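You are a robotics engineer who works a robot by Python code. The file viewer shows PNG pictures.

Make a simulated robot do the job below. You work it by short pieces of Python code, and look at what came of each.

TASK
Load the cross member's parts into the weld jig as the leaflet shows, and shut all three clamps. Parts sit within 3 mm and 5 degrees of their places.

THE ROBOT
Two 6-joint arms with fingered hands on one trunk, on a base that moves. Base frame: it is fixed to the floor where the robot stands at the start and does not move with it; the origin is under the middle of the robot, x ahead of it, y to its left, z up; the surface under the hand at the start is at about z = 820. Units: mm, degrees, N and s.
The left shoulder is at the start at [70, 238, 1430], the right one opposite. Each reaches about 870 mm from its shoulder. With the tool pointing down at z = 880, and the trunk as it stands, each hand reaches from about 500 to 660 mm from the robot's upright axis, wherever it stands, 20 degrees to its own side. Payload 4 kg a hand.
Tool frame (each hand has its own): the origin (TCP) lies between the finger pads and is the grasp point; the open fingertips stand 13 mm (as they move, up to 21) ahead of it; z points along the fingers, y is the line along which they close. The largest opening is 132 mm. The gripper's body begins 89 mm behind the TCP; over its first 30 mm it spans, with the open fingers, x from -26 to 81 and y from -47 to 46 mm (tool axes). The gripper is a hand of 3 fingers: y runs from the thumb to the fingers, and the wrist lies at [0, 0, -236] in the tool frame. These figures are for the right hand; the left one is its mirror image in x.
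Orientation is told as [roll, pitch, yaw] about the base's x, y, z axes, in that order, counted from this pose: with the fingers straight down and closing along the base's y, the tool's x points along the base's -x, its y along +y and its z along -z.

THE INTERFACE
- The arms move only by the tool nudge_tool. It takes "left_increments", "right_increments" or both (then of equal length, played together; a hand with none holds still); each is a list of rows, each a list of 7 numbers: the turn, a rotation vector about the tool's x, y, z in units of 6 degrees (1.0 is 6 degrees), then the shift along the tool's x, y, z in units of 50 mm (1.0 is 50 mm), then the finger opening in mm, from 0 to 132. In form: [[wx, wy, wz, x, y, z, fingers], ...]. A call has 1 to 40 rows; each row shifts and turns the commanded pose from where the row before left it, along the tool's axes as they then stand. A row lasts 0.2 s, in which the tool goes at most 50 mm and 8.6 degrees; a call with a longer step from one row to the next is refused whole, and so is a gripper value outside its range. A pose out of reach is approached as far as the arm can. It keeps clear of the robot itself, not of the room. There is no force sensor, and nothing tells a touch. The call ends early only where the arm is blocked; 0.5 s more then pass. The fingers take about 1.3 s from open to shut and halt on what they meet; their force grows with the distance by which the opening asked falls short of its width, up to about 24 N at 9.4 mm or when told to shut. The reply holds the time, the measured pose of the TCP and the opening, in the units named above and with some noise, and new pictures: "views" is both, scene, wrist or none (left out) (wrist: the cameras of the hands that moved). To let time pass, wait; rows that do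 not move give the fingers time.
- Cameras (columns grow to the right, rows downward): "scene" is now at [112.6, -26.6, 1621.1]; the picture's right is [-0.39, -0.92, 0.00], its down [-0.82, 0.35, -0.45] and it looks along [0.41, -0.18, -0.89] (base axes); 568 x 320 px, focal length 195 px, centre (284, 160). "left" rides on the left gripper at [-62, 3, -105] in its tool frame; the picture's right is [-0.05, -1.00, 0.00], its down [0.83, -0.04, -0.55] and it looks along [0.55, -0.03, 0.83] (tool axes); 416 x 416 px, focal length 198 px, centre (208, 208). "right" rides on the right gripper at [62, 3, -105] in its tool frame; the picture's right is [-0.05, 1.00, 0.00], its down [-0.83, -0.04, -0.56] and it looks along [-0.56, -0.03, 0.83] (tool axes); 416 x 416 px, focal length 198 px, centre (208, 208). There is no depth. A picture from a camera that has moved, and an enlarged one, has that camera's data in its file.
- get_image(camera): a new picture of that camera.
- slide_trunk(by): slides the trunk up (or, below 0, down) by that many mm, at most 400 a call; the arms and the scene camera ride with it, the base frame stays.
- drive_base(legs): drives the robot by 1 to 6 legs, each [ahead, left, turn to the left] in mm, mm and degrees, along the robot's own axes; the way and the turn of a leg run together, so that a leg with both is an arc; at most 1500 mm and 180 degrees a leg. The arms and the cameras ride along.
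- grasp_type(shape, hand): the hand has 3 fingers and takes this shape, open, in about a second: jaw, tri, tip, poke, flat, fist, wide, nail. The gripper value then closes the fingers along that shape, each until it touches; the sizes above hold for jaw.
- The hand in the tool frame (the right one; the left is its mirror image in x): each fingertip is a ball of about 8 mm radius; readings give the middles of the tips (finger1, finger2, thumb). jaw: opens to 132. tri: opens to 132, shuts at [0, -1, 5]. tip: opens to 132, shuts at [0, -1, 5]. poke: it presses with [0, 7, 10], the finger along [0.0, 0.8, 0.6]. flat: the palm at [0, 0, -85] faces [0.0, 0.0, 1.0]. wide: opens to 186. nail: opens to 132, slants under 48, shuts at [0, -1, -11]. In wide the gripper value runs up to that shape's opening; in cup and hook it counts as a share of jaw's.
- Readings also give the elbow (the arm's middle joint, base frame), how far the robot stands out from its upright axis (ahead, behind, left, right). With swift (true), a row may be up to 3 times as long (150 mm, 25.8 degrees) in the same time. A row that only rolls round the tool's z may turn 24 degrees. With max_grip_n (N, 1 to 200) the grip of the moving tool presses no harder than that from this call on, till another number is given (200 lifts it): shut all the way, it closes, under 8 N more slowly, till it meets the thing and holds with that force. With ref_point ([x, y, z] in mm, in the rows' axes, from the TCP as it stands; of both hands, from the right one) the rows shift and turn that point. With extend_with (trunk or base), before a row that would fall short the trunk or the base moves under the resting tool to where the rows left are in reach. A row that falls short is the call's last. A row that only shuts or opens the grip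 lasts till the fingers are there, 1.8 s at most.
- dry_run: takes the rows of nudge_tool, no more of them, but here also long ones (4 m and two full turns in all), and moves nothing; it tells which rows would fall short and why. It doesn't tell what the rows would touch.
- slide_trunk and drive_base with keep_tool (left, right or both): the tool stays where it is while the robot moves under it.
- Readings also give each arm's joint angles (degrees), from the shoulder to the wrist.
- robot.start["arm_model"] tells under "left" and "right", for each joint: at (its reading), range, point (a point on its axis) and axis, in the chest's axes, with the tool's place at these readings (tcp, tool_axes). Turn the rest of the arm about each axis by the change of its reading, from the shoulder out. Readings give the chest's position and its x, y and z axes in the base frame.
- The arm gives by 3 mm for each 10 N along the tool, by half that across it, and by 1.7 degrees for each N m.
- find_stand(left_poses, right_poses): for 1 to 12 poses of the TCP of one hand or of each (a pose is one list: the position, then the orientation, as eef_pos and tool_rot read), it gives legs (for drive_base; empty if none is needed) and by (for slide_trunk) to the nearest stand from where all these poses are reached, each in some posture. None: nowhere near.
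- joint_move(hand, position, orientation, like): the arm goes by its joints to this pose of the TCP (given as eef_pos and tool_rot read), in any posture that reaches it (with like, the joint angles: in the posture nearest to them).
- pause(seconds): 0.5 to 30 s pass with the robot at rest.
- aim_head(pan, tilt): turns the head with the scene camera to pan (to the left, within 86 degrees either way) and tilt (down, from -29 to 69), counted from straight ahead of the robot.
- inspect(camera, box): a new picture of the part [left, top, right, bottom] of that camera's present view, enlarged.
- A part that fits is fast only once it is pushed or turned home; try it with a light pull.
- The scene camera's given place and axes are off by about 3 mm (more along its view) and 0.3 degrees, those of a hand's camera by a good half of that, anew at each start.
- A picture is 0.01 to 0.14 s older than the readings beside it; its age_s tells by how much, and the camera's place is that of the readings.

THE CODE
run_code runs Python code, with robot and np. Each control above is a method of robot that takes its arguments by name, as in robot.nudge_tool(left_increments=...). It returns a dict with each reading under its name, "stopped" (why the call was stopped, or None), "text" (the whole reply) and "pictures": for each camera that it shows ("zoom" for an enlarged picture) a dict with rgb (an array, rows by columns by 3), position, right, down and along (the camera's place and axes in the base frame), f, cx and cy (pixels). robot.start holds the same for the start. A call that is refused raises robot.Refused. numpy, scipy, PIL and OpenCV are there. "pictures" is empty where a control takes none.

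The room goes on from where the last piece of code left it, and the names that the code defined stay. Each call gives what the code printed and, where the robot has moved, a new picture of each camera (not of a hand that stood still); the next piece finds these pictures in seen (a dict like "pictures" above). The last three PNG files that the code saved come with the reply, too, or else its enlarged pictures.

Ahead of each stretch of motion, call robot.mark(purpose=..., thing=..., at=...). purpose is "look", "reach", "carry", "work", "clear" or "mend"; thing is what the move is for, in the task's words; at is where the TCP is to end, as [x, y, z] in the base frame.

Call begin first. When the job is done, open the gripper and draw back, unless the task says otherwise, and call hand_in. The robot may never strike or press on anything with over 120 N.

Request:
begin()

```text
The code runs in /workdir/runs/start0.
clock: 0.0
left_eef_pos: [657.2, 236.2, 1049.4]
left_tool_rot: [0.1, 0.1, 0.0]
left_width: 132.0
left_shape: jaw
left_fingertips: [[-12.5, 73.7, 5.7], [12.5, 74.3, 4.8], [0.2, -75.2, 3.7]]
left_joint angles: [51.2, 0.0, 0.0, 50.9, 0.0, -102.0, 90.0]
left_elbow: [338.8, 238.3, 1250.1]
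right_eef_pos: [421.1, -467.8, 1175.6]
right_tool_rot: [0.1, 0.1, 0.0]
right_width: 131.9
right_shape: jaw
right_fingertips: [[12.0, 74.4, 5.4], [-11.8, 74.0, 5.3], [-0.4, -75.2, 4.3]]
right_joint angles: [-16.4, 110.1, 0.0, 109.4, -76.5, 67.9, 109.7]
right_elbow: [130.1, -537.6, 1525.4]
trunk travel left (down, up): [-875.0, 65.0]
robot x, y, heading: [-1.8, 4.0, 0.1]
stands out: [744.0, 235.0, 320.0, 613.0]
chest position: [3.5, -0.2, 1429.8]
chest axes: [[1.0, 0.0, -0.0028], [0.0, 1.0, 0.001], [0.0028, -0.001, 1.0]]
head pan, tilt: [-23.3, 63.0]
at 0 s; pictures: scene, right, left
```

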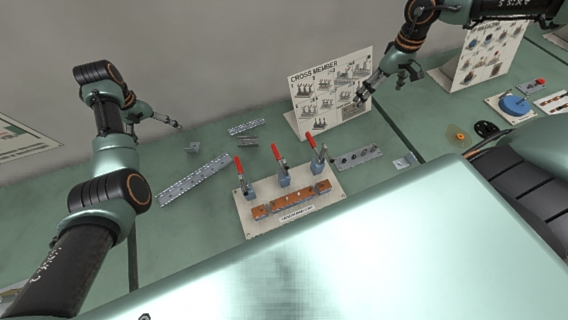

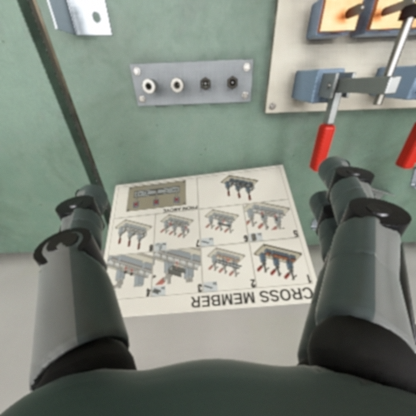

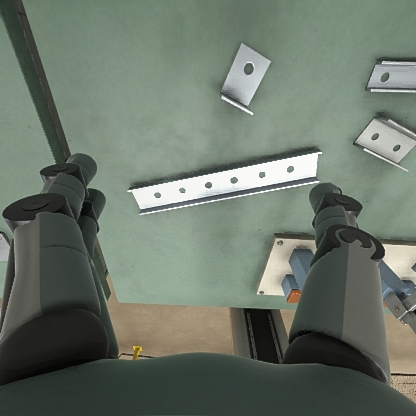

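```python
import numpy as np, cv2, json
from PIL import Image
print(robot.start.keys())
print(robot.start['text'])
for k,p in robot.start['pictures'].items():
    print(k,{a:(np.round(b,4).tolist() if a!='rgb' else b.shape) for a,b in p.items() if not isinstance(b,str)})
print(robot.start['arm_model'])
r=robot.inspect(camera='right',box=[100,160,320,320])
print(r['text'])
p=r['pictures']['zoom']
print({a:(np.round(b,4).tolist() if a!='rgb' else b.shape) for a,b in p.items() if not isinstance(b,str)})
Image.fromarray(p['rgb'][::-1,::-1]).save('leaf1.png')
r=robot.inspect(camera='scene',box=[280,40,380,140])
p=r['pictures']['zoom']
Image.fromarray(p['rgb']).save('leaf2.png')
r=robot.inspect(camera='scene',box=[220,120,360,245])
p=r['pictures']['zoom']
Image.fromarray(p['rgb']).save('jig.png')
```

```text
dict_keys(['stopped', 'text', 'clock', 'left_eef_pos', 'left_tool_rot', 'left_width', 'left_shape', 'left_fingertips', 'left_joint angles', 'left_elbow', 'right_eef_pos', 'right_tool_rot', 'right_width', 'right_shape', 'right_fingertips', 'right_joint angles', 'right_elbow', 'trunk travel left (down, up)', 'robot x, y, heading', 'stands out', 'chest position', 'chest axes', 'head pan, tilt', 'pictures', 'arm_model'])
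clock: 0.0
left_eef_pos: [657.2, 236.2, 1049.4]
left_tool_rot: [0.1, 0.1, 0.0]
left_width: 132.0
left_shape: jaw
left_fingertips: [[-12.5, 73.7, 5.7], [12.5, 74.3, 4.8], [0.2, -75.2, 3.7]]
left_joint angles: [51.2, 0.0, 0.0, 50.9, 0.0, -102.0, 90.0]
left_elbow: [338.8, 238.3, 1250.1]
right_eef_pos: [421.1, -467.8, 1175.6]
right_tool_rot: [0.1, 0.1, 0.0]
right_width: 131.9
right_shape: jaw
right_fingertips: [[12.0, 74.4, 5.4], [-11.8, 74.0, 5.3], [-0.4, -75.2, 4.3]]
right_joint angles: [-16.4, 110.1, 0.0, 109.4, -76.5, 67.9, 109.7]
right_elbow: [130.1, -537.6, 1525.4]
trunk travel left (down, up): [-875.0, 65.0]
robot x, y, heading: [-1.8, 4.0, 0.1]
stands out: [744.0, 235.0, 320.0, 613.0]
chest position: [3.5, -0.2, 1429.8]
chest axes: [[1.0, 0.0, -0.0028], [0.0, 1.0, 0.001], [0.0028, -0.001, 1.0]]
head pan, tilt: [-23.3, 63.0]
scene {'position': [112.6, -26.6, 1621.1], 'right': [-0.3949, -0.9187, 0.0002], 'down': [-0.8199, 0.3523, -0.4513], 'along': [0.4146, -0.1784, -0.8924], 'f': 194.6, 'cx': 284.0, 'cy': 160.0, 'age_s': 0.053, 'rgb': (320, 568, 3)}
right {'position': [359.4, -463.7, 1280.8], 'right': [0.0518, 0.9987, 0.0008], 'down': [0.831, -0.0435, 0.5545], 'along': [0.5538, -0.028, -0.8322], 'f': 198.1, 'cx': 208.0, 'cy': 208.0, 'age_s': 0.038, 'rgb': (416, 416, 3)}
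left {'position': [719.4, 238.6, 1154.3], 'right': [0.0525, -0.9986, -0.0006], 'down': [-0.8298, -0.044, 0.5564], 'along': [-0.5556, -0.0288, -0.831], 'f': 198.1, 'cx': 208.0, 'cy': 208.0, 'age_s': 0.052, 'rgb': (416, 416, 3)}
{'left': {'at': [51.15, 0.02, 0.0, 50.9, 0.02, -101.95, 90.0], 'range': [[-66.0, 170.0], [-23.0, 147.0], [0.0, 0.0], [2.0, 144.0], [-164.0, 164.0], [-115.0, 115.0], [-172.0, 172.0]], 'point': [[65.9, 169.4, 0.5], [65.9, 239.2, 0.4], [141.0, 239.1, -59.7], [334.8, 239.1, -176.6], [439.8, 239.1, -184.5], [649.5, 239.2, -139.1], [649.7, 239.1, -194.1]], 'axis': [[0.0, -1.0, 0.001], [0.625, 0.0008, 0.7806], [0.0, 0.0, 0.0], [0.0002, -1.0, 0.0009], [-0.9773, -0.0004, -0.2117], [0.0001, -1.0, 0.0012], [-0.0046, 0.0012, 1.0]], 'slides': [False, False, False, False, False, False, False], 'tcp': [650.6, 238.9, -375.4], 'tool_axes': [[-1.0, -0.0002, -0.0046], [-0.0002, 1.0, -0.0012], [0.0046, -0.0012, -1.0]]}, 'right': {'at': [-16.36, 110.05, 0.0, 109.39, -76.52, 67.88, 109.67], 'range': [[-66.0, 170.0], [-23.0, 147.0], [0.0, 0.0], [2.0, 144.0], [-164.0, 164.0], [-115.0, 115.0], [-172.0, 172.0]], 'point': [[65.9, -166.4, 0.8], [65.9, -236.2, 0.9], [75.1, -326.5, 32.6], [125.3, -537.2, 98.4], [225.8, -532.2, 67.3], [413.3, -465.4, -12.6], [413.6, -465.5, -67.6]], 'axis': [[0.0, -1.0, 0.001], [-0.9603, 0.0003, 0.2789], [0.0, 0.0, 0.0], [0.262, 0.3438, 0.9017], [0.8741, 0.3115, -0.3727], [-0.3367, 0.9416, -0.0027], [0.0048, -0.0012, -1.0]], 'slides': [False, False, False, False, False, False, False], 'tcp': [414.4, -465.7, -249.0], 'tool_axes': [[-1.0, -0.0001, -0.0048], [-0.0001, 1.0, -0.0012], [0.0048, -0.0012, -1.0]]}}
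1.89 times; it has an f, cx and cy of its own
{'position': [359.4, -463.7, 1280.8], 'right': [0.0518, 0.9987, 0.0008], 'down': [0.831, -0.0435, 0.5545], 'along': [0.5538, -0.028, -0.8322], 'f': 374.6, 'cx': 204.2, 'cy': 147.5, 'age_s': 0.038, 'rgb': (416, 416, 3)}
at 0 s; pictures: leaf1.png, leaf2.png, jig.png
```

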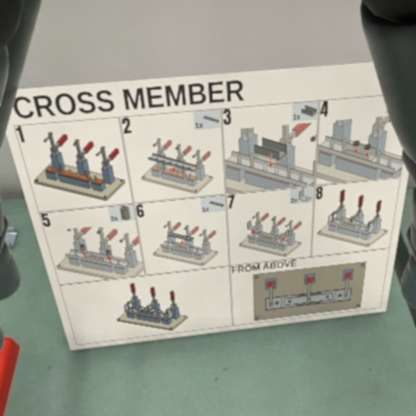

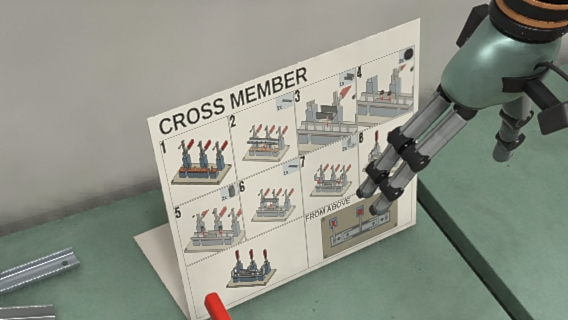

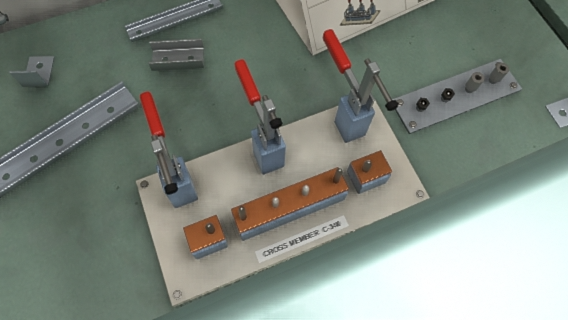

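```python
def zoom(cam,box,name=None,flip=False,up=1):
    r=robot.inspect(camera=cam,box=[float(b) for b in box])
    p=r['pictures']['zoom']
    im=p['rgb']
    if flip: im=im[::-1,::-1]
    if up!=1: im=cv2.resize(np.ascontiguousarray(im),None,fx=up,fy=up,interpolation=cv2.INTER_CUBIC)
    if name: Image.fromarray(np.ascontiguousarray(im)).save(name)
    return p
def grid(ps,name,cols=2,flip=False,up=1):
    ims=[(p['rgb'][::-1,::-1] if flip else p['rgb']) for p in ps]
    while len(ims)%cols: ims.append(np.zeros_like(ims[0]))
    G=np.vstack([np.hstack(ims[i:i+cols]) for i in range(0,len(ims),cols)])
    if up!=1: G=cv2.resize(G,None,fx=up,fy=up,interpolation=cv2.INTER_CUBIC)
    Image.fromarray(G).save(name)
ps=[zoom('right',b) for b in [[245,230,315,300],[192,232,262,302],[140,232,210,302],[98,235,168,305]]]
grid(ps,'a.png',flip=True,up=1.5)
ps=[zoom('right',b) for b in [[235,187,305,257],[187,190,257,260],[142,193,212,263],[100,196,170,266]]]
grid(ps,'b.png',flip=True,up=1.5)
ps=[zoom('right',b) for b in [[205,155,275,225],[120,160,195,235]]]
grid(ps,'c.png',flip=True,up=1.5)
```

```text
at 0 s; pictures: a.png, b.png, c.png
```

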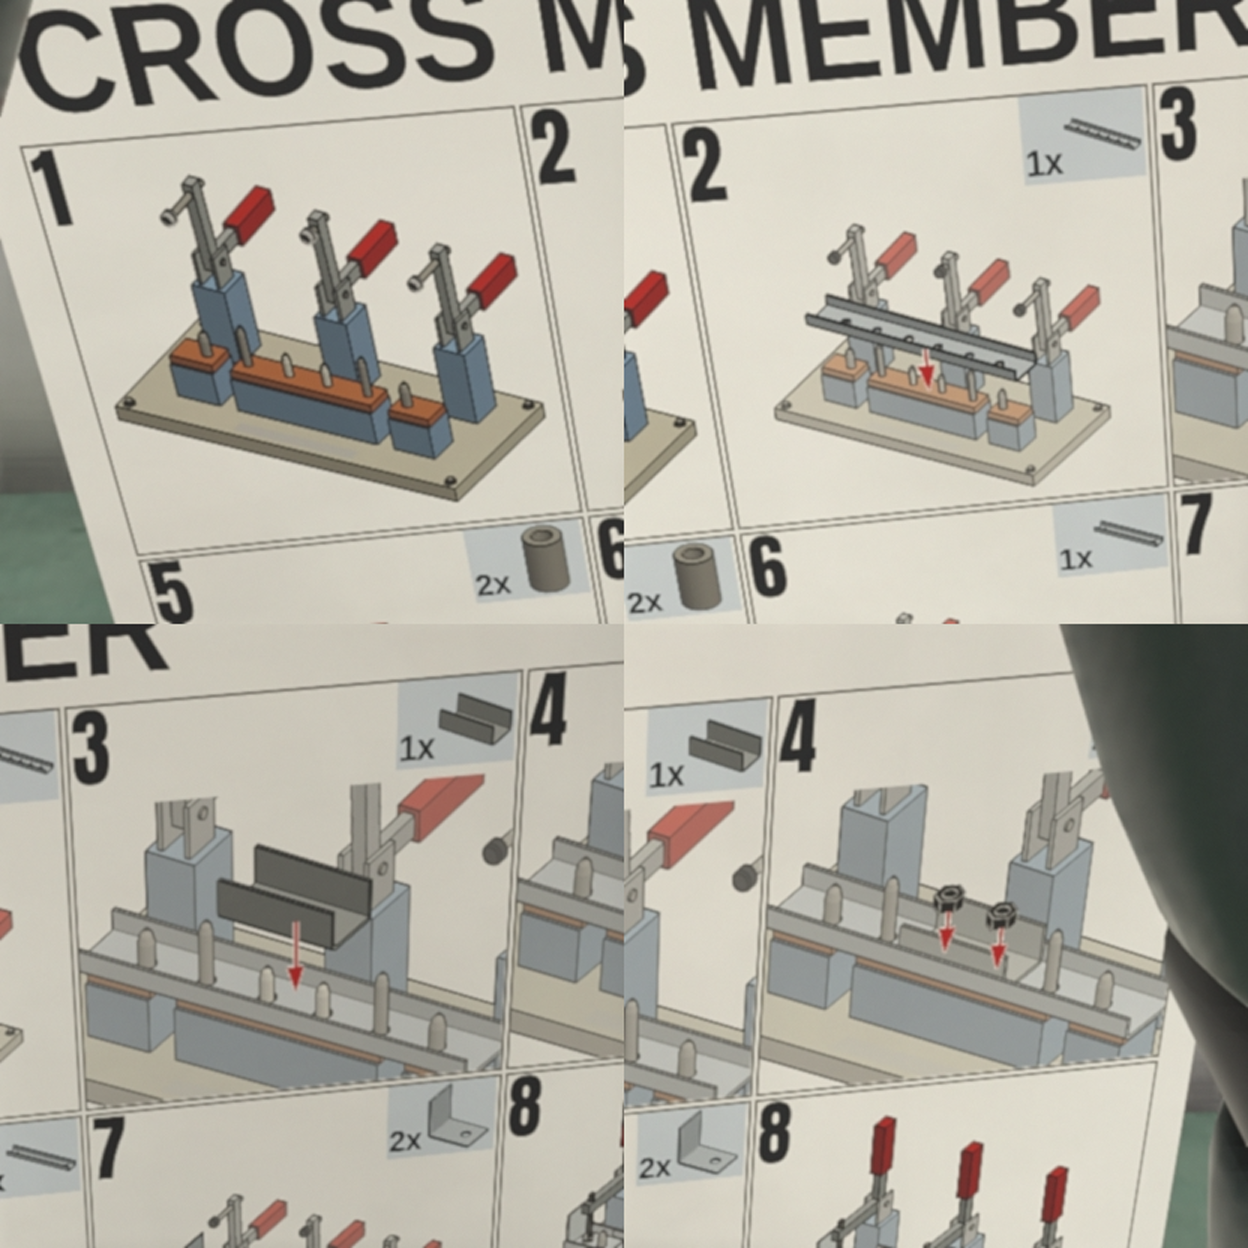

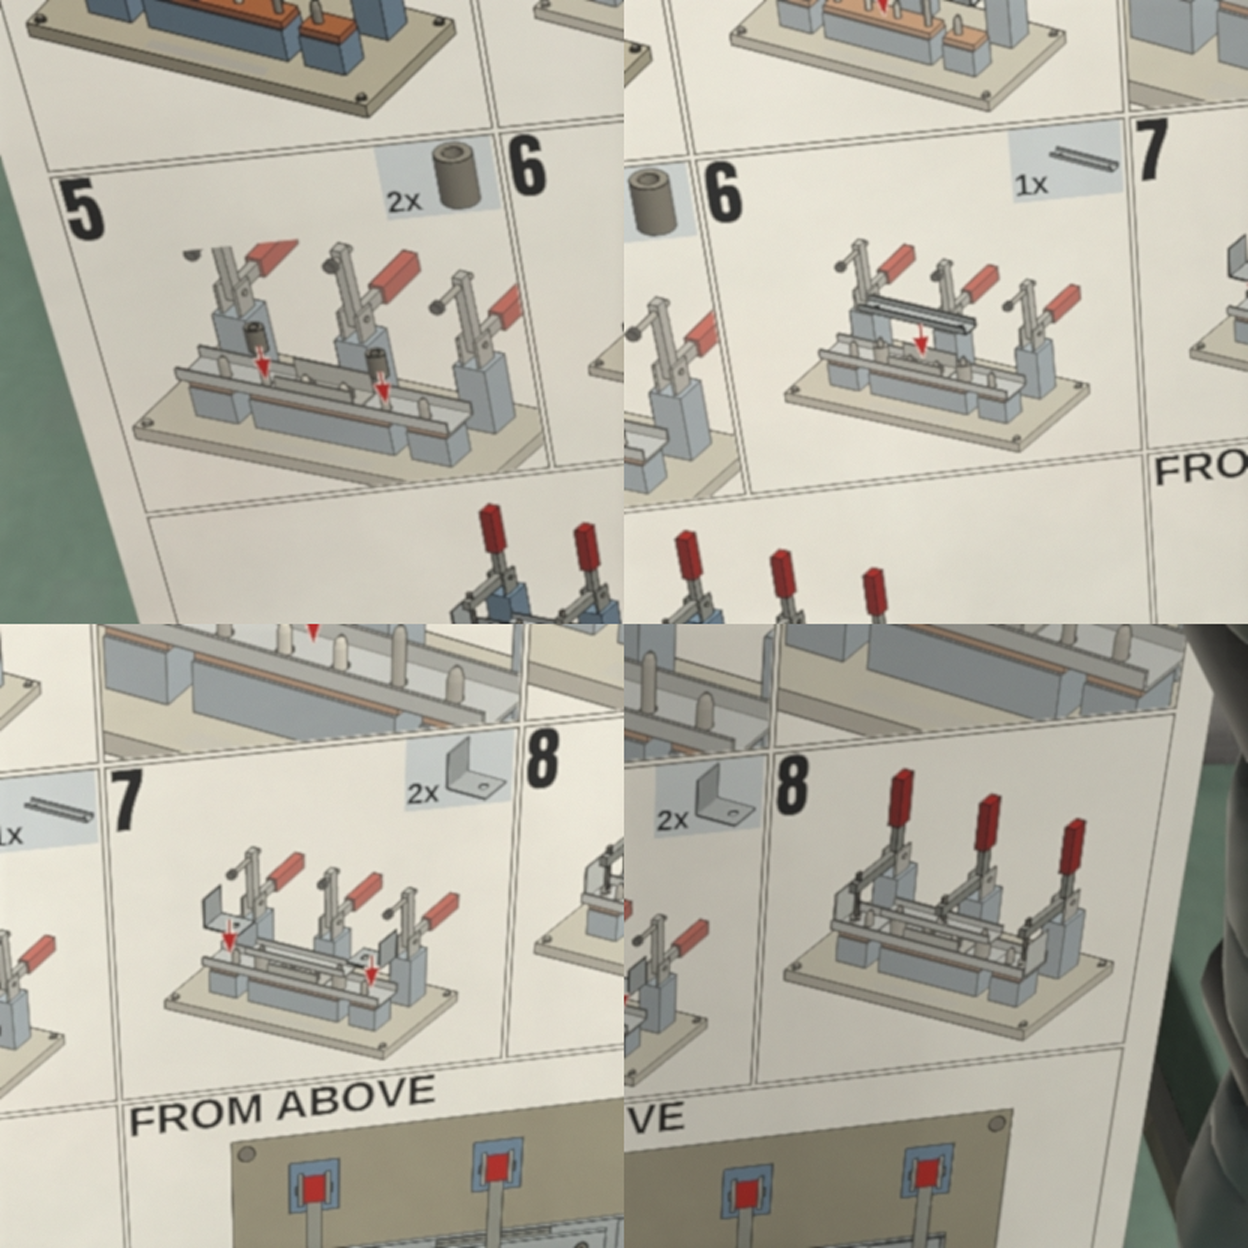

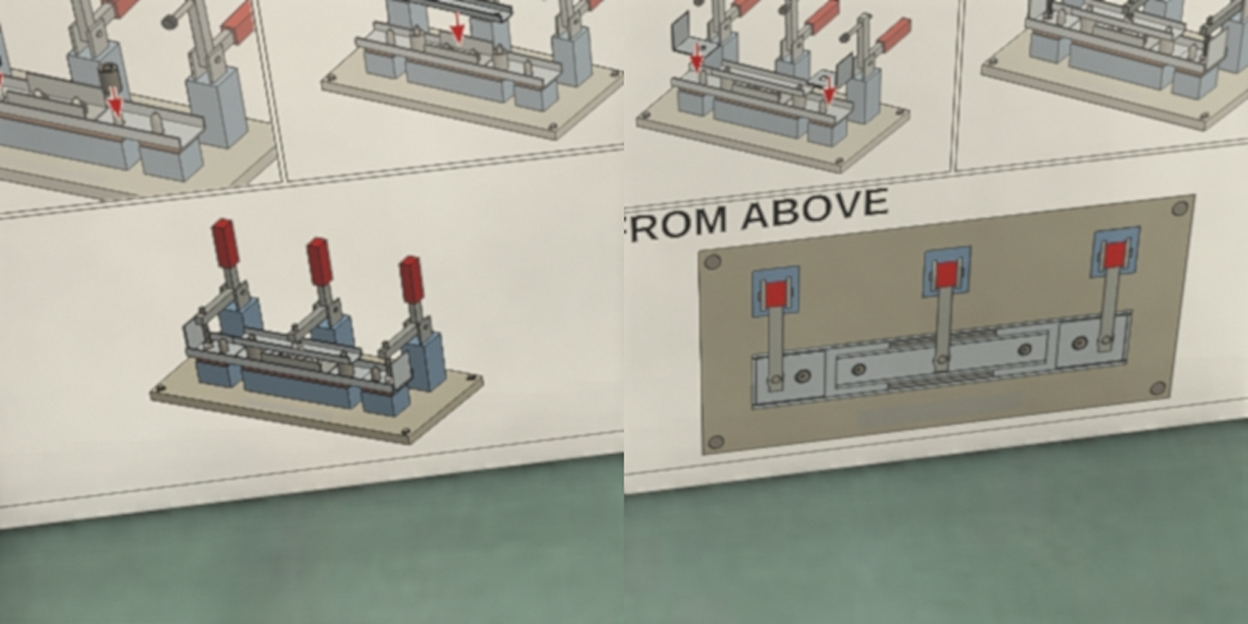

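```python
S={}
S['L_long']=zoom('left',[120,80,330,290])
S['L_br']=zoom('left',[205,35,290,120])
S['L_sh']=zoom('left',[346,107,416,177])
S['L_st']=zoom('left',[346,40,416,110])
grid([S['L_long'],S['L_br'],S['L_sh'],S['L_st']],'a.png',up=1.5)
S['R_tray']=zoom('right',[125,20,260,155])
S['R_br']=zoom('right',[40,0,120,80])
S['R_jig']=zoom('right',[266,0,416,150])
S['R_nuts']=zoom('right',[185,50,255,120])
grid([S['R_tray'],S['R_br'],S['R_jig'],S['R_nuts']],'b.png',up=1.5)
S['s1']=zoom('scene',[245,170,340,225])
S['s2']=zoom('scene',[325,135,420,190])
S['s3']=zoom('scene',[180,112,275,167])
S['s4']=zoom('scene',[150,150,245,210])
grid([S['s1'],S['s2'],S['s3'],S['s4']],'c.png',up=1.5)
```

```text
at 0 s; pictures: a.png, b.png, c.png
```

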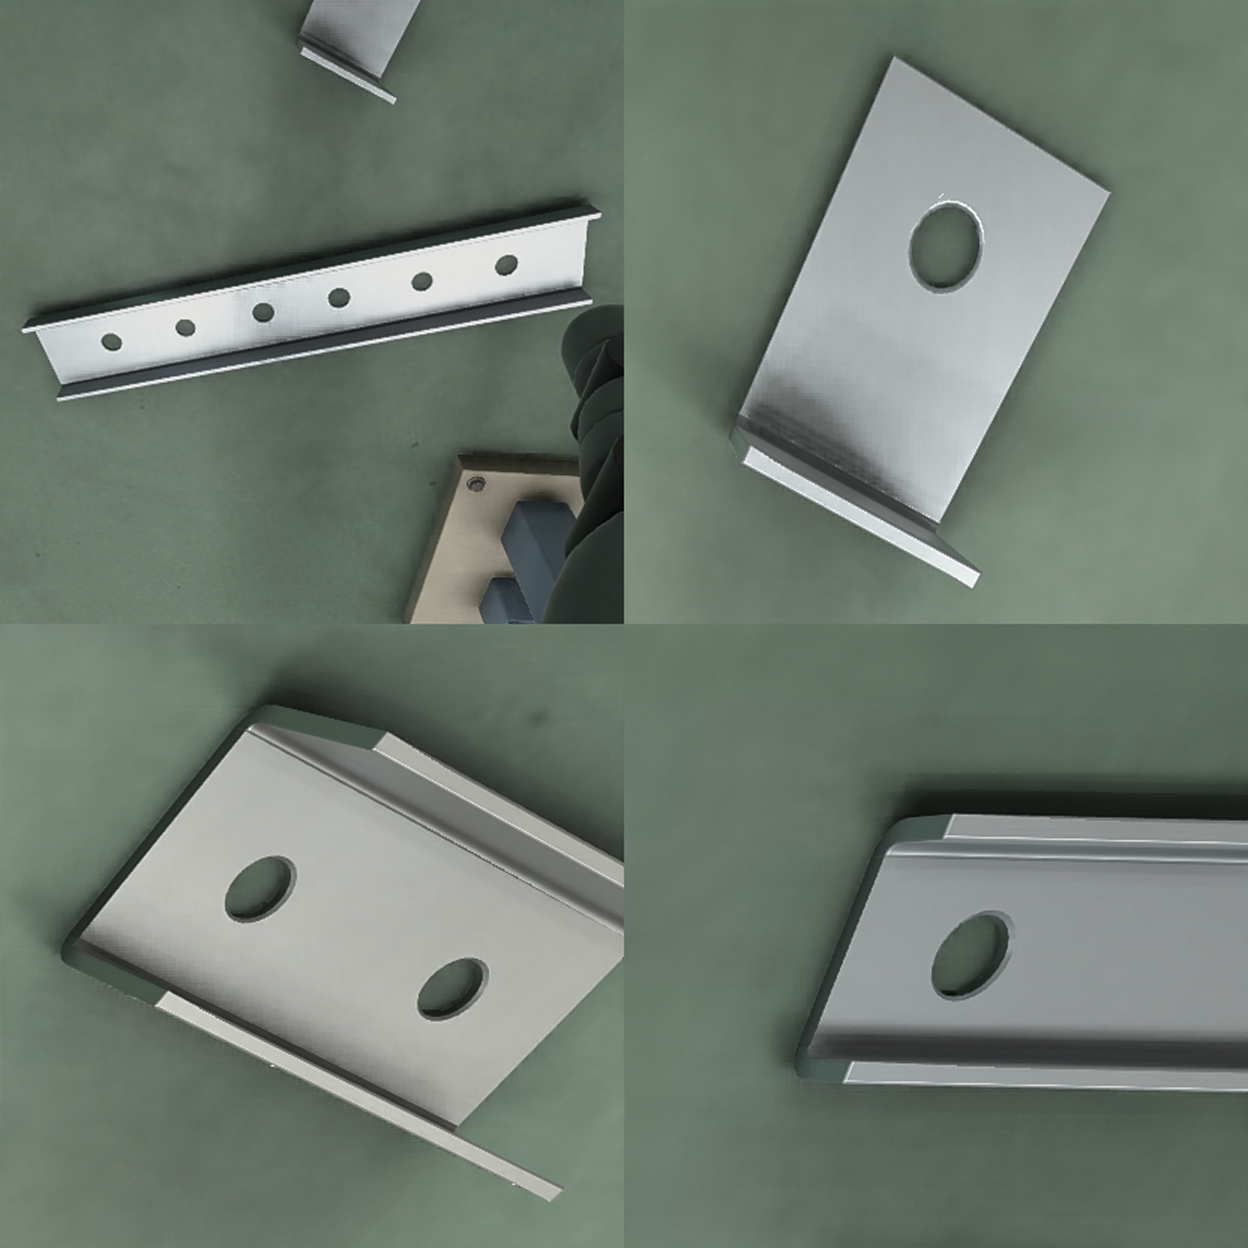

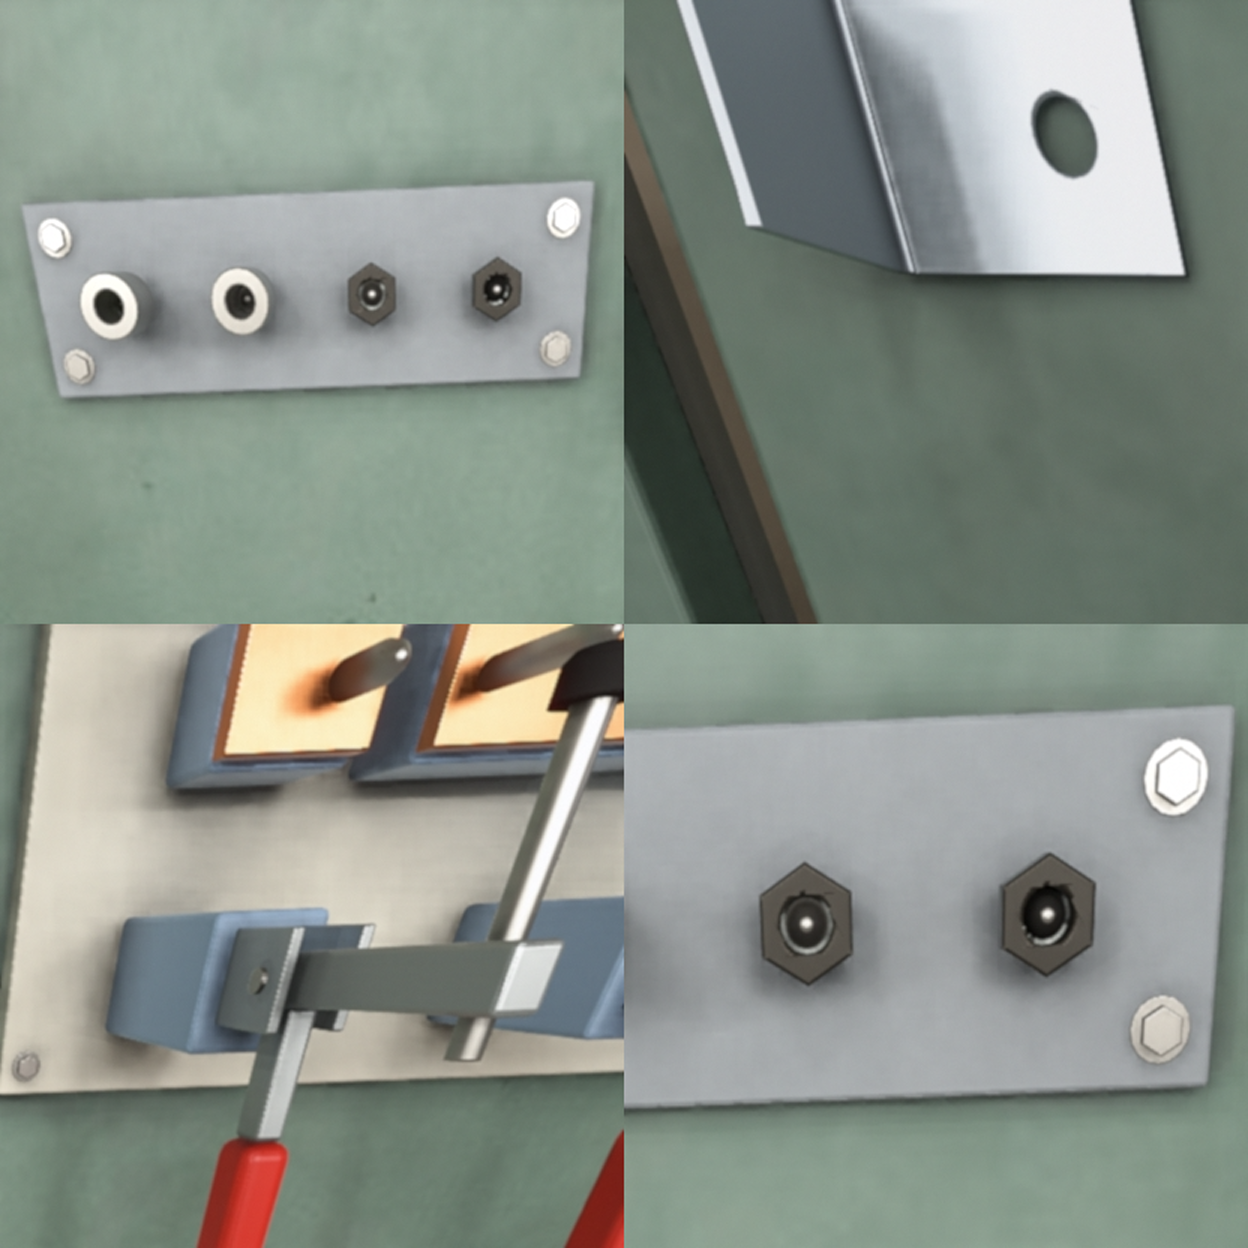

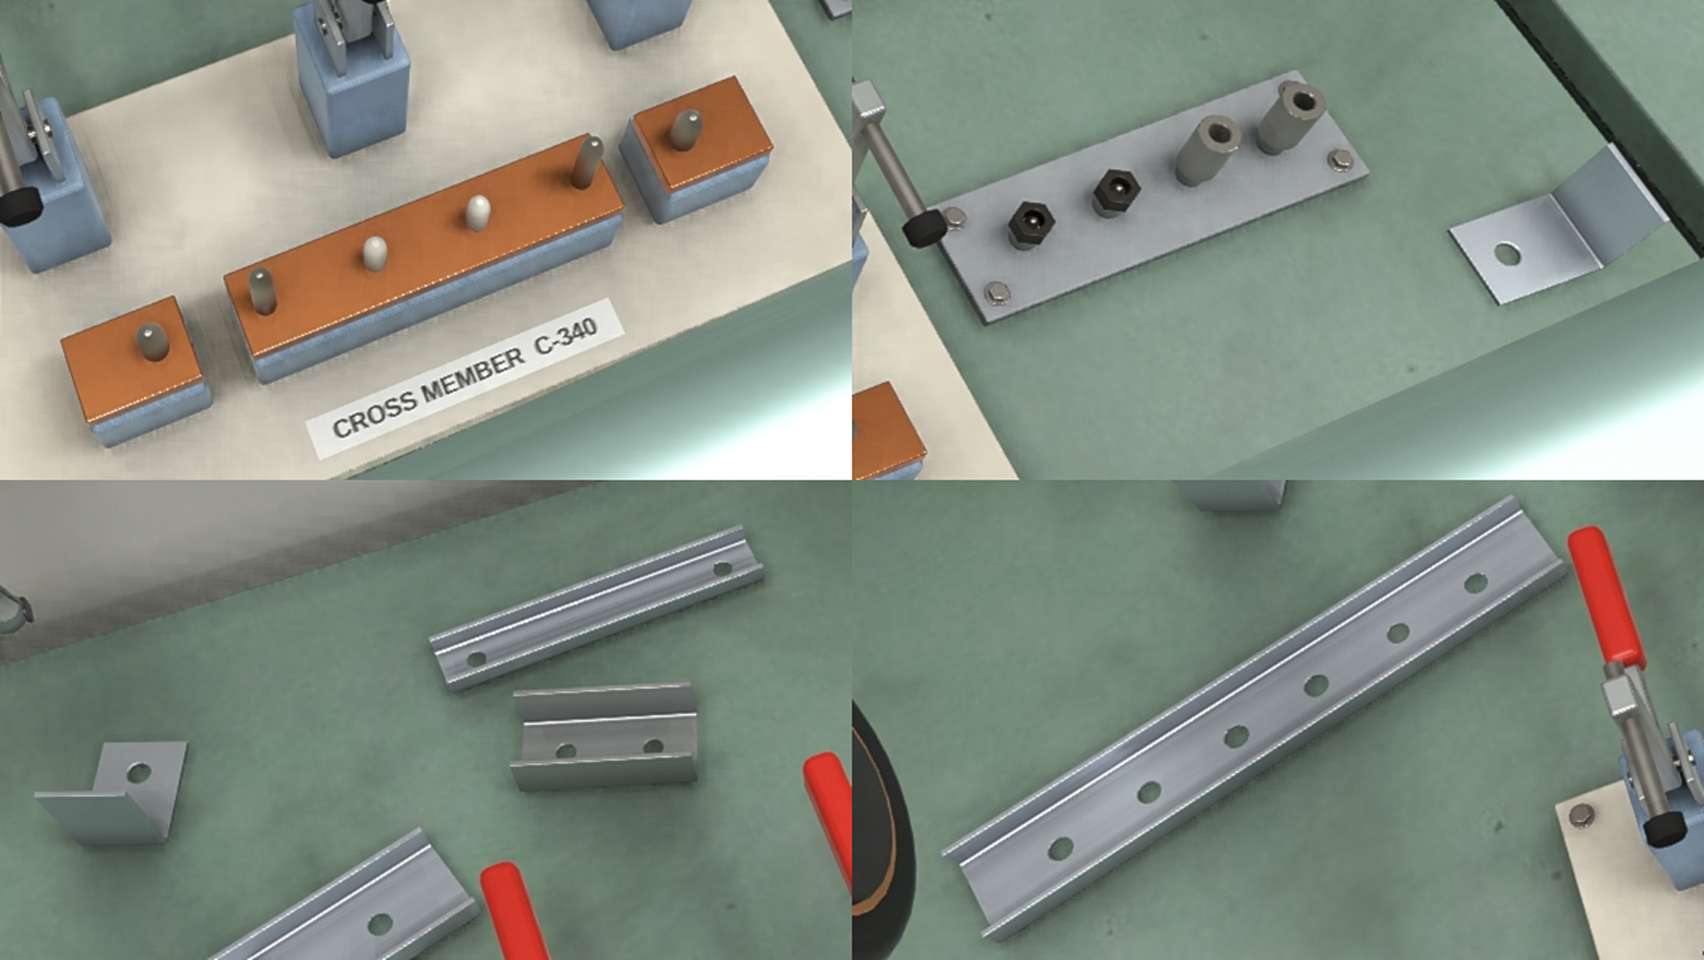

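```python
from scipy.spatial.transform import Rotation as Rot
from scipy.optimize import least_squares
np.set_printoptions(precision=2,suppress=True,linewidth=150)
def ray(p,u,v):
    d=np.array(p['along'])+np.array(p['right'])*(u-p['cx'])/p['f']+np.array(p['down'])*(v-p['cy'])/p['f']
    return np.array(p['position'],float),d/np.linalg.norm(d)
def onz(p,u,v,z):
    o,d=ray(p,u,v); return o+d*(z-o[2])/d[2]
def proj(p,X):
    X=np.atleast_2d(X)-np.array(p['position'])
    M=np.array([p['right'],p['down'],p['along']]).T
    c=np.linalg.solve(M,X.T).T
    return np.squeeze(np.stack([p['cx']+p['f']*c[:,0]/c[:,2],p['cy']+p['f']*c[:,1]/c[:,2]],1))
def tri(*obs):
    A=np.zeros((3,3));b=np.zeros(3);rs=[]
    for p,u,v in obs:
        o,d=ray(p,u,v);M=np.eye(3)-np.outer(d,d);A+=M;b+=M@o;rs.append((o,M))
    X=np.linalg.solve(A,b)
    return X,[round(float(np.linalg.norm(M@(X-o))),2) for o,M in rs]
def g(name,u,v,ox=0,oy=0,up=1.5): return (S[name],(u-ox)/up,(v-oy)/up)
Lh=[(111.5,342),(185.5,327.5),(263,312.5),(339,297.5),(422,281.5),(506.5,265)]
Sh=[(1060.5,848.5),(1149.5,792),(1237,737),(1316,685),(1398,633),(1476,583)]
H=[]
for a,b in zip(Lh,Sh):
    X,e=tri(g('L_long',*a),g('s4',*b,852,480));print('long hole',X,e);H.append(X)
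H=np.array(H);print(np.linalg.norm(np.diff(H,axis=0),axis=1))
for a,b in zip([(23,330),(601,215),(58,399),(591,301)],[(943,853),(1513,496),(982,936),(1565,562)]):
    print('long corner',tri(g('L_long',*a),g('s4',*b,852,480)))
print('br hole',tri(g('L_br',946,247,624,0),g('s3',139,773,0,480)))
for a,b in zip([(894,56),(1110,192),(745,462),(975,587)],[(104,743),(187,741),(35,796),(125,796)]):
    print('br corner',tri(g('L_br',*a,624,0),g('s3',*b,0,480)))
print('sh hole',tri(g('L_sh',261,889,0,624),g('s3',566,751,0,480)),tri(g('L_sh',453,989,0,624),g('s3',653,747,0,480)))
for a,b in zip([(386,733),(157,1005),(553,1201)],[(513,691),(511,766),(696,759)]):
    print('sh corner',tri(g('L_sh',*a,0,624),g('s3',*b,0,480)))
print('st hole',tri(g('L_st',973,955,624,624),g('s3',476,659,0,480)))
for a,b in zip([(953,815),(843,1083)],[(429,638),(448,686)]):
    print('st corner',tri(g('L_st',*a,624,624),g('s3',*b,0,480)))
for a,b in zip([(109,306),(240,301),(372,294),(497,289)],[(1304,101),(1219,133),(1118,187),(1033,220)]):
    print('tray',tri(g('R_tray',*a),g('s2',*b,852,0)))
for a,b in zip([(23,205),(594,181),(61,397)],[(1369,174),(985,323),(1299,70)]):
    print('tray corner',tri(g('R_tray',*a),g('s2',*b,852,0)))
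print('br2 hole',tri(g('R_br',1065,134,624,0),g('s2',1507,253,852,0)))
for a,b in zip([(1186,275),(916,272),(748,225)],[(1449,231),(1551,195),(1613,144)]):
    print('br2 corner',tri(g('R_br',*a,624,0),g('s2',*b,852,0)))
print('jig pad corner',tri(g('R_jig',224,758,0,624),g('s1',736,76)),tri(g('R_jig',368,750,0,624),g('s1',634,115)),tri(g('R_jig',434,747,0,624),g('s1',588,134)))
print('pin tip',tri(g('R_jig',402,652,0,624),g('s1',691,116)))
```

```text
long hole [519.45 325.31 816.18] [2.33, 2.33]
long hole [532.53 276.5  815.44] [2.17, 2.17]
long hole [545.64 226.79 814.57] [1.92, 1.92]
long hole [558.82 179.64 814.83] [1.54, 1.54]
long hole [572.19 129.57 814.48] [1.16, 1.16]
long hole [585.62  80.27 814.39] [0.81, 0.81]
[50.54 51.42 48.96 51.83 51.09]
long corner (array([533.97, 375.59, 830.97]), [2.49, 2.49])
long corner (array([623.48,  43.31, 829.37]), [0.39, 0.39])
long corner (array([481.43, 361.96, 830.81]), [1.82, 1.82])
long corner (array([570.57,  28.28, 827.93]), [0.8, 0.8])
br hole (array([731.16, 179.9 , 810.83]), [1.63, 1.63])
br corner (array([759.03, 194.08, 810.17]), [1.61, 1.61])
br corner (array([741.21, 150.54, 811.14]), [1.38, 1.38])
br corner (array([697.12, 218.52, 865.17]), [1.91, 1.91])
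br corner (array([679.19, 175.43, 864.83]), [1.3, 1.3])
sh hole (array([649.48, -43.53, 814.62]), [0.23, 0.23]) (array([633.07, -89.22, 814.98]), [0.29, 0.29])
sh corner (array([680.1 , -28.36, 841.61]), [0.05, 0.05])
sh corner (array([634.42, -13.1 , 841.4 ]), [0.06, 0.06])
sh corner (array([ 601.02, -106.44,  840.34]), [0.95, 0.95])
st hole (array([730.57, -15.44, 812.91]), [0.13, 0.13])
st corner (array([747.21,   4.93, 823.25]), [0.11, 0.11])
st corner (array([712.02,   3.86, 822.74]), [0.6, 0.6])
tray (array([ 363.74, -570.36,  878.21]), [6.04, 6.04])
tray (array([ 364.84, -520.47,  878.74]), [5.65, 5.65])
tray (array([ 365.97, -470.99,  855.96]), [5.3, 5.3])
tray (array([ 366.89, -421.74,  855.83]), [5.17, 5.17])
tray corner (array([ 328.9 , -610.76,  828.77]), [6.54, 6.54])
tray corner (array([ 333.87, -381.65,  831.09]), [4.93, 4.93])
tray corner (array([ 395.91, -609.52,  836.82]), [7.15, 7.15])
br2 hole (array([ 262.35, -652.51,  822.23]), [6.15, 6.15])
br2 corner (array([ 285.85, -634.44,  820.1 ]), [6.57, 6.57])
br2 corner (array([ 281.93, -697.11,  819.06]), [7.23, 7.23])
br2 corner (array([ 281.87, -702.85,  869.13]), [6.46, 6.46])
jig pad corner (array([ 309.26, -298.3 ,  893.81]), [5.59, 5.59]) (array([ 310.39, -247.33,  893.18]), [4.75, 4.75]) (array([ 310.7 , -224.2 ,  892.91]), [4.81, 4.81])
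pin tip (array([ 291.62, -261.1 ,  922.39]), [3.97, 3.97])
at 0 s; pictures: none, as the robot has not moved
```

```python
AM=robot.start['arm_model']
R0=np.diag([-1.,1,-1])
def rpy2R(r): return Rot.from_euler('xyz',r,degrees=True).as_matrix()@R0
def R2rpy(R): return Rot.from_matrix(R@R0.T).as_euler('xyz',degrees=True)
def rotm(a,t):
    a=np.array(a,float);n=np.linalg.norm(a)
    if n<1e-6: return np.eye(3)
    a=a/n;K=np.array([[0,-a[2],a[1]],[a[2],0,-a[0]],[-a[1],a[0],0]]);t=np.radians(t)
    return np.eye(3)+np.sin(t)*K+(1-np.cos(t))*K@K
def fk(h,q,full=False):
    m=AM[h];R=np.eye(3);t=np.zeros(3);pts=[];axs=[]
    for i in range(7):
        p=np.array(m['point'][i]);pts.append(R@p+t);axs.append(R@np.array(m['axis'][i]))
        Ri=rotm(m['axis'][i],q[i]-m['at'][i])
        t=t+R@(p-Ri@p);R=R@Ri
    P=R@np.array(m['tcp'])+t;Rt=R@np.array(m['tool_axes']).T
    return (P,Rt,np.array(pts),np.array(axs)) if full else (P,Rt)
IDX=[0,1,3,4,5,6]
def ik(h,P,R,q0,it=60):
    m=AM[h];rg=np.array(m['range']);q=np.array(q0,float)
    for k in range(it):
        p,r,pts,ax=fk(h,q,True)
        ep=P-p;er=Rot.from_matrix(R@r.T).as_rotvec()
        if np.linalg.norm(ep)<0.3 and np.linalg.norm(er)<0.002: return q,True
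        J=np.array([np.r_[np.cross(ax[i],p-pts[i]),300*ax[i]] for i in IDX]).T
        e=np.r_[ep,300*er]
        dq=np.degrees(np.linalg.solve(J.T@J+25*np.eye(6),J.T@e))
        s=np.abs(dq).max()
        if s>20:dq*=20/s
        q[IDX]+=dq;q=np.clip(q,rg[:,0],rg[:,1])
    return q,False
def margin(h,q):
    rg=np.array(AM[h]['range']);return float(np.min(np.minimum(q-rg[:,0],rg[:,1]-q)[IDX]))
seeds={'left':[AM['left']['at'],[0,80,0,100,70,70,0],[0,80,0,100,-70,-70,0],[20,40,0,90,-40,-90,0]],
       'right':[AM['right']['at'],[51,0,0,51,0,-102,0],[0,80,0,100,70,-70,0],[20,40,0,90,40,-90,0]]}
print(fk('left',AM['left']['at']))
for x,y in [(290,-135),(550,200),(730,0)]:
    for h in ['left','right']:
        for yaw in [90,-90]:
            kw={h+'_poses':[[x,y,880,0,0,yaw]]}
            try:
                r=robot.find_stand(**kw);print(x,y,h,yaw,r['text'].replace('\n',' | '))
            except Exception as e: print(e)
S['c1']=zoom('scene',[222,150,282,205]);S['c2']=zoom('scene',[255,138,315,193]);S['c3']=zoom('scene',[290,125,350,180]);S['c4']=zoom('scene',[225,185,320,240])
grid([S['c1'],S['c2'],S['c3'],S['c4']],'a.png',up=1.5)
S['f1']=zoom('left',[100,230,290,416]);S['f2']=zoom('left',[330,230,416,360])
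grid([S['f1'],S['f2']],'b.png',up=1.5)
```

```text
(array([ 650.6,  238.9, -375.4]), array([[-1., -0.,  0.],
       [-0.,  1., -0.],
       [-0., -0., -1.]]))
290 -135 left 90 legs: [[-150.0, -225.0, 0.0], [0.0, 0.0, -15.0]] | by: 0.0
290 -135 left -90 legs: [[0.0, -375.0, 0.0]] | by: 0.0
290 -135 right 90 legs: [[75.0, 150.0, 0.0]] | by: 0.0
290 -135 right -90 legs: [[0.0, 75.0, 0.0]] | by: 0.0
550 200 left 90 legs: [[0.0, 0.0, -15.0]] | by: -100.0
550 200 left -90 legs: [[75.0, 0.0, 0.0]] | by: 0.0
550 200 right 90 legs: [[0.0, 150.0, 0.0], [0.0, 0.0, 30.0]] | by: -100.0
550 200 right -90 legs: [[0.0, 150.0, 0.0], [0.0, 0.0, 30.0]] | by: -100.0
730 0 left 90 legs: [[75.0, -150.0, 0.0], [0.0, 0.0, -30.0]] | by: -200.0
730 0 left -90 legs: [[75.0, -150.0, 0.0], [0.0, 0.0, -30.0]] | by: -200.0
730 0 right 90 legs: [[75.0, 75.0, 0.0], [0.0, 0.0, 30.0]] | by: -100.0
730 0 right -90 legs: [[75.0, 75.0, 0.0], [0.0, 0.0, 30.0]] | by: -100.0
at 0 s; pictures: scene, a.png, b.png
```

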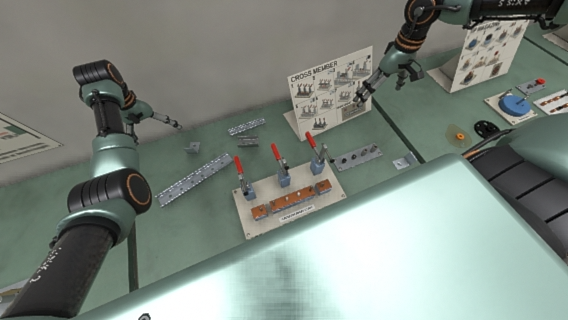

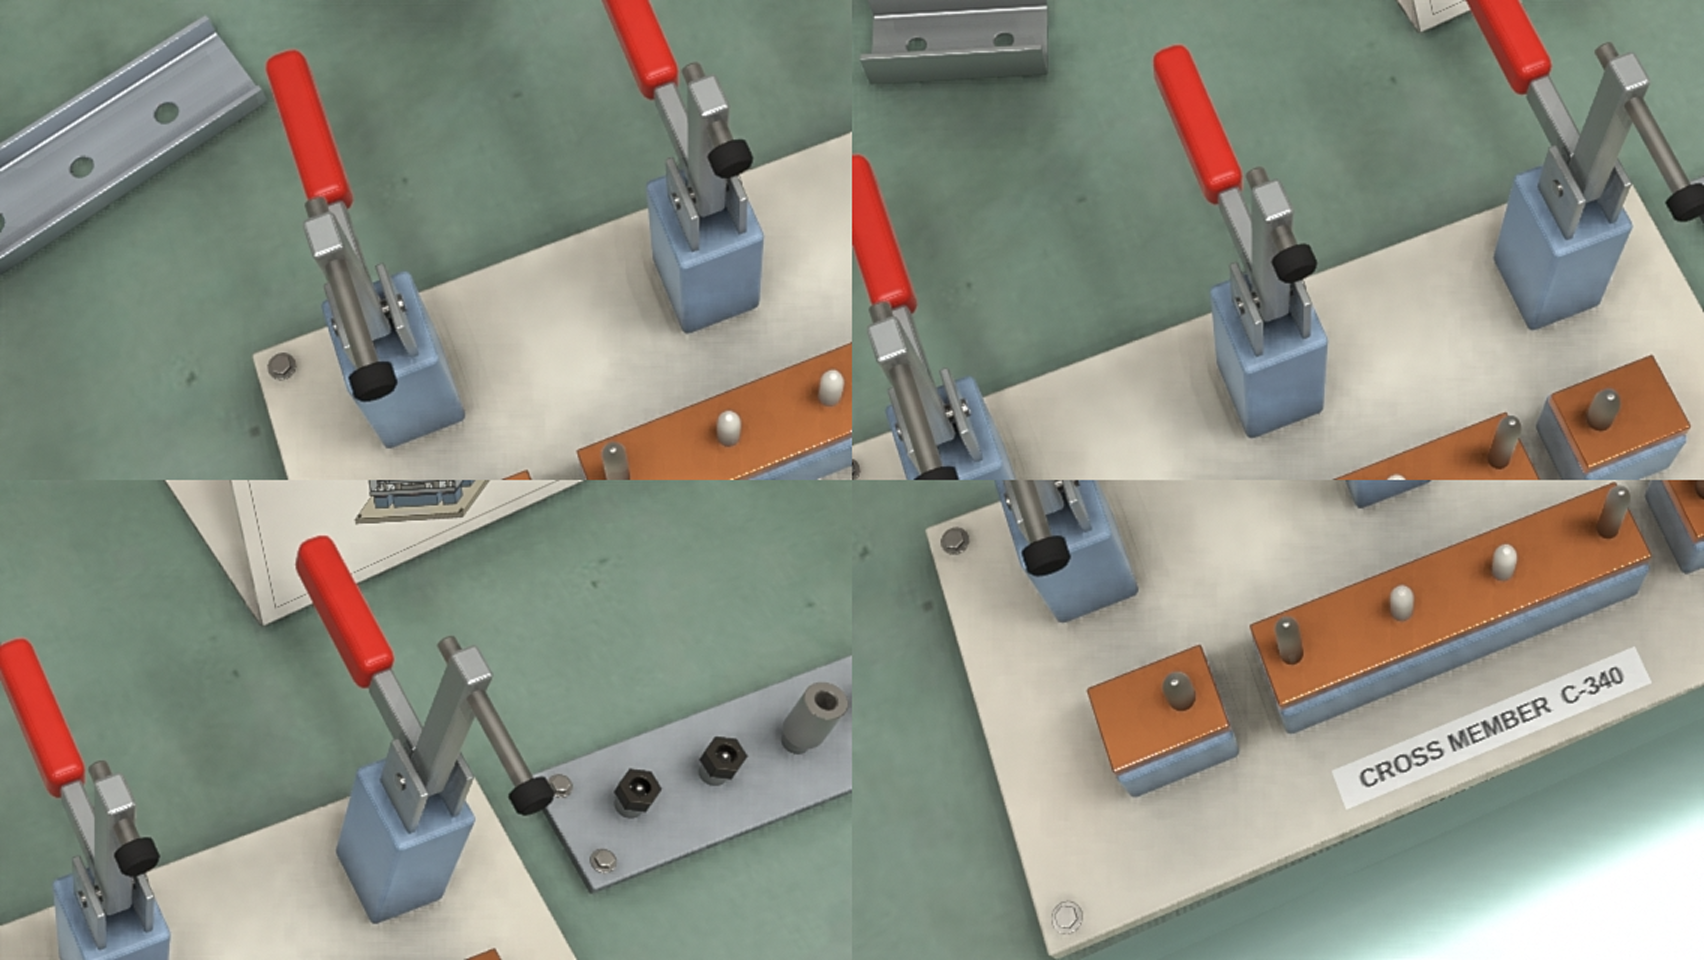

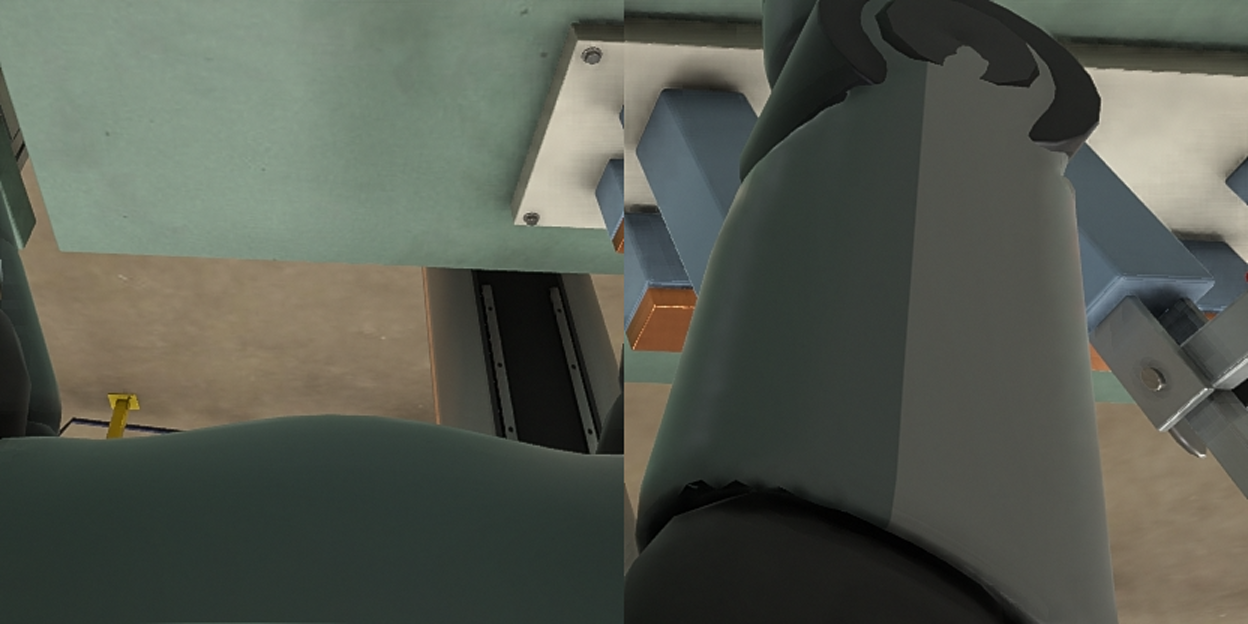

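```python
import time
print('fence post',onz(*g('f1',123,400),0))
print('table edge',onz(*g('f1',60,250),820),onz(*g('f1',600,273),820))
def ik_all(h,P,R,n=12,rs=np.random.RandomState(0)):
    rg=np.array(AM[h]['range']);out=[]
    for k in range(n):
        q0=rg[:,0]+(rg[:,1]-rg[:,0])*rs.uniform(.1,.9,7)
        q,ok=ik(h,P,R,q0,40)
        if ok and not any(np.abs(q-o)[IDX[:-1]].max()<3 for o in out): out.append(q)
    return out
# analytic-ish: enumerate arm solutions by wrist centre
def sols(h,P,R):
    m=AM[h];rg=np.array(m['range'])
    W=P-236.3*R[:,2]
    out=[]
    for s in [[50,0,0,60,0,-90,0],[0,80,0,100,-70,70,0],[0,80,0,100,70,70,0],[0,80,0,100,70,-70,0],[0,80,0,100,-70,-70,0],[-20,20,0,80,0,-60,0],[100,60,0,80,0,60,0],[100,60,0,80,0,-60,0],[-30,120,0,80,0,-60,0],[-30,120,0,80,0,60,0]]:
        save=m['range'][6];m['range'][6]=[-999,999]
        q,ok=ik(h,P,R,s,30);m['range'][6]=save
        q[6]=(q[6]+180)%360-180
        if ok and not any(np.abs(q-o)[IDX[:-1]].max()<3 for o in out): out.append(q)
    return out
t=time.time()
for h,P in [('left',[550,200,-600]),('left',[550,200,-500]),('left',[550,200,-400]),('left',[300,-135,-550]),('right',[300,-135,-550]),('right',[300,-135,-450]),('right',[365,-470,-570]),('left',[550,0,-450]),('right',[550,0,-450])]:
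    print(h,P,[np.round(q).tolist() for q in sols(h,np.array(P,float),rpy2R([0,0,0]))])
print(time.time()-t)
```

```text
fence post [-2336.49  1018.15     0.  ]
table edge [144.69 476.32 820.  ] [133.26 -22.71 820.  ]
left [550, 200, -600] [[29.0, -4.0, 0.0, 47.0, -4.0, -77.0, 93.0]]
left [550, 200, -500] [[26.0, -5.0, 0.0, 71.0, -5.0, -97.0, 92.0]]
left [550, 200, -400] [[29.0, -6.0, 0.0, 84.0, -6.0, -114.0, 91.0]]
left [300, -135, -550] []
right [300, -135, -550] []
right [300, -135, -450] []
right [365, -470, -570] [[-8.0, 39.0, 0.0, 86.0, 39.0, -79.0, -93.0], [-8.0, 39.0, 0.0, 86.0, -141.0, 79.0, 87.0]]
left [550, 0, -450] []
right [550, 0, -450] []
3.5916755199432373
at 0 s; pictures: none, as the robot has not moved
```

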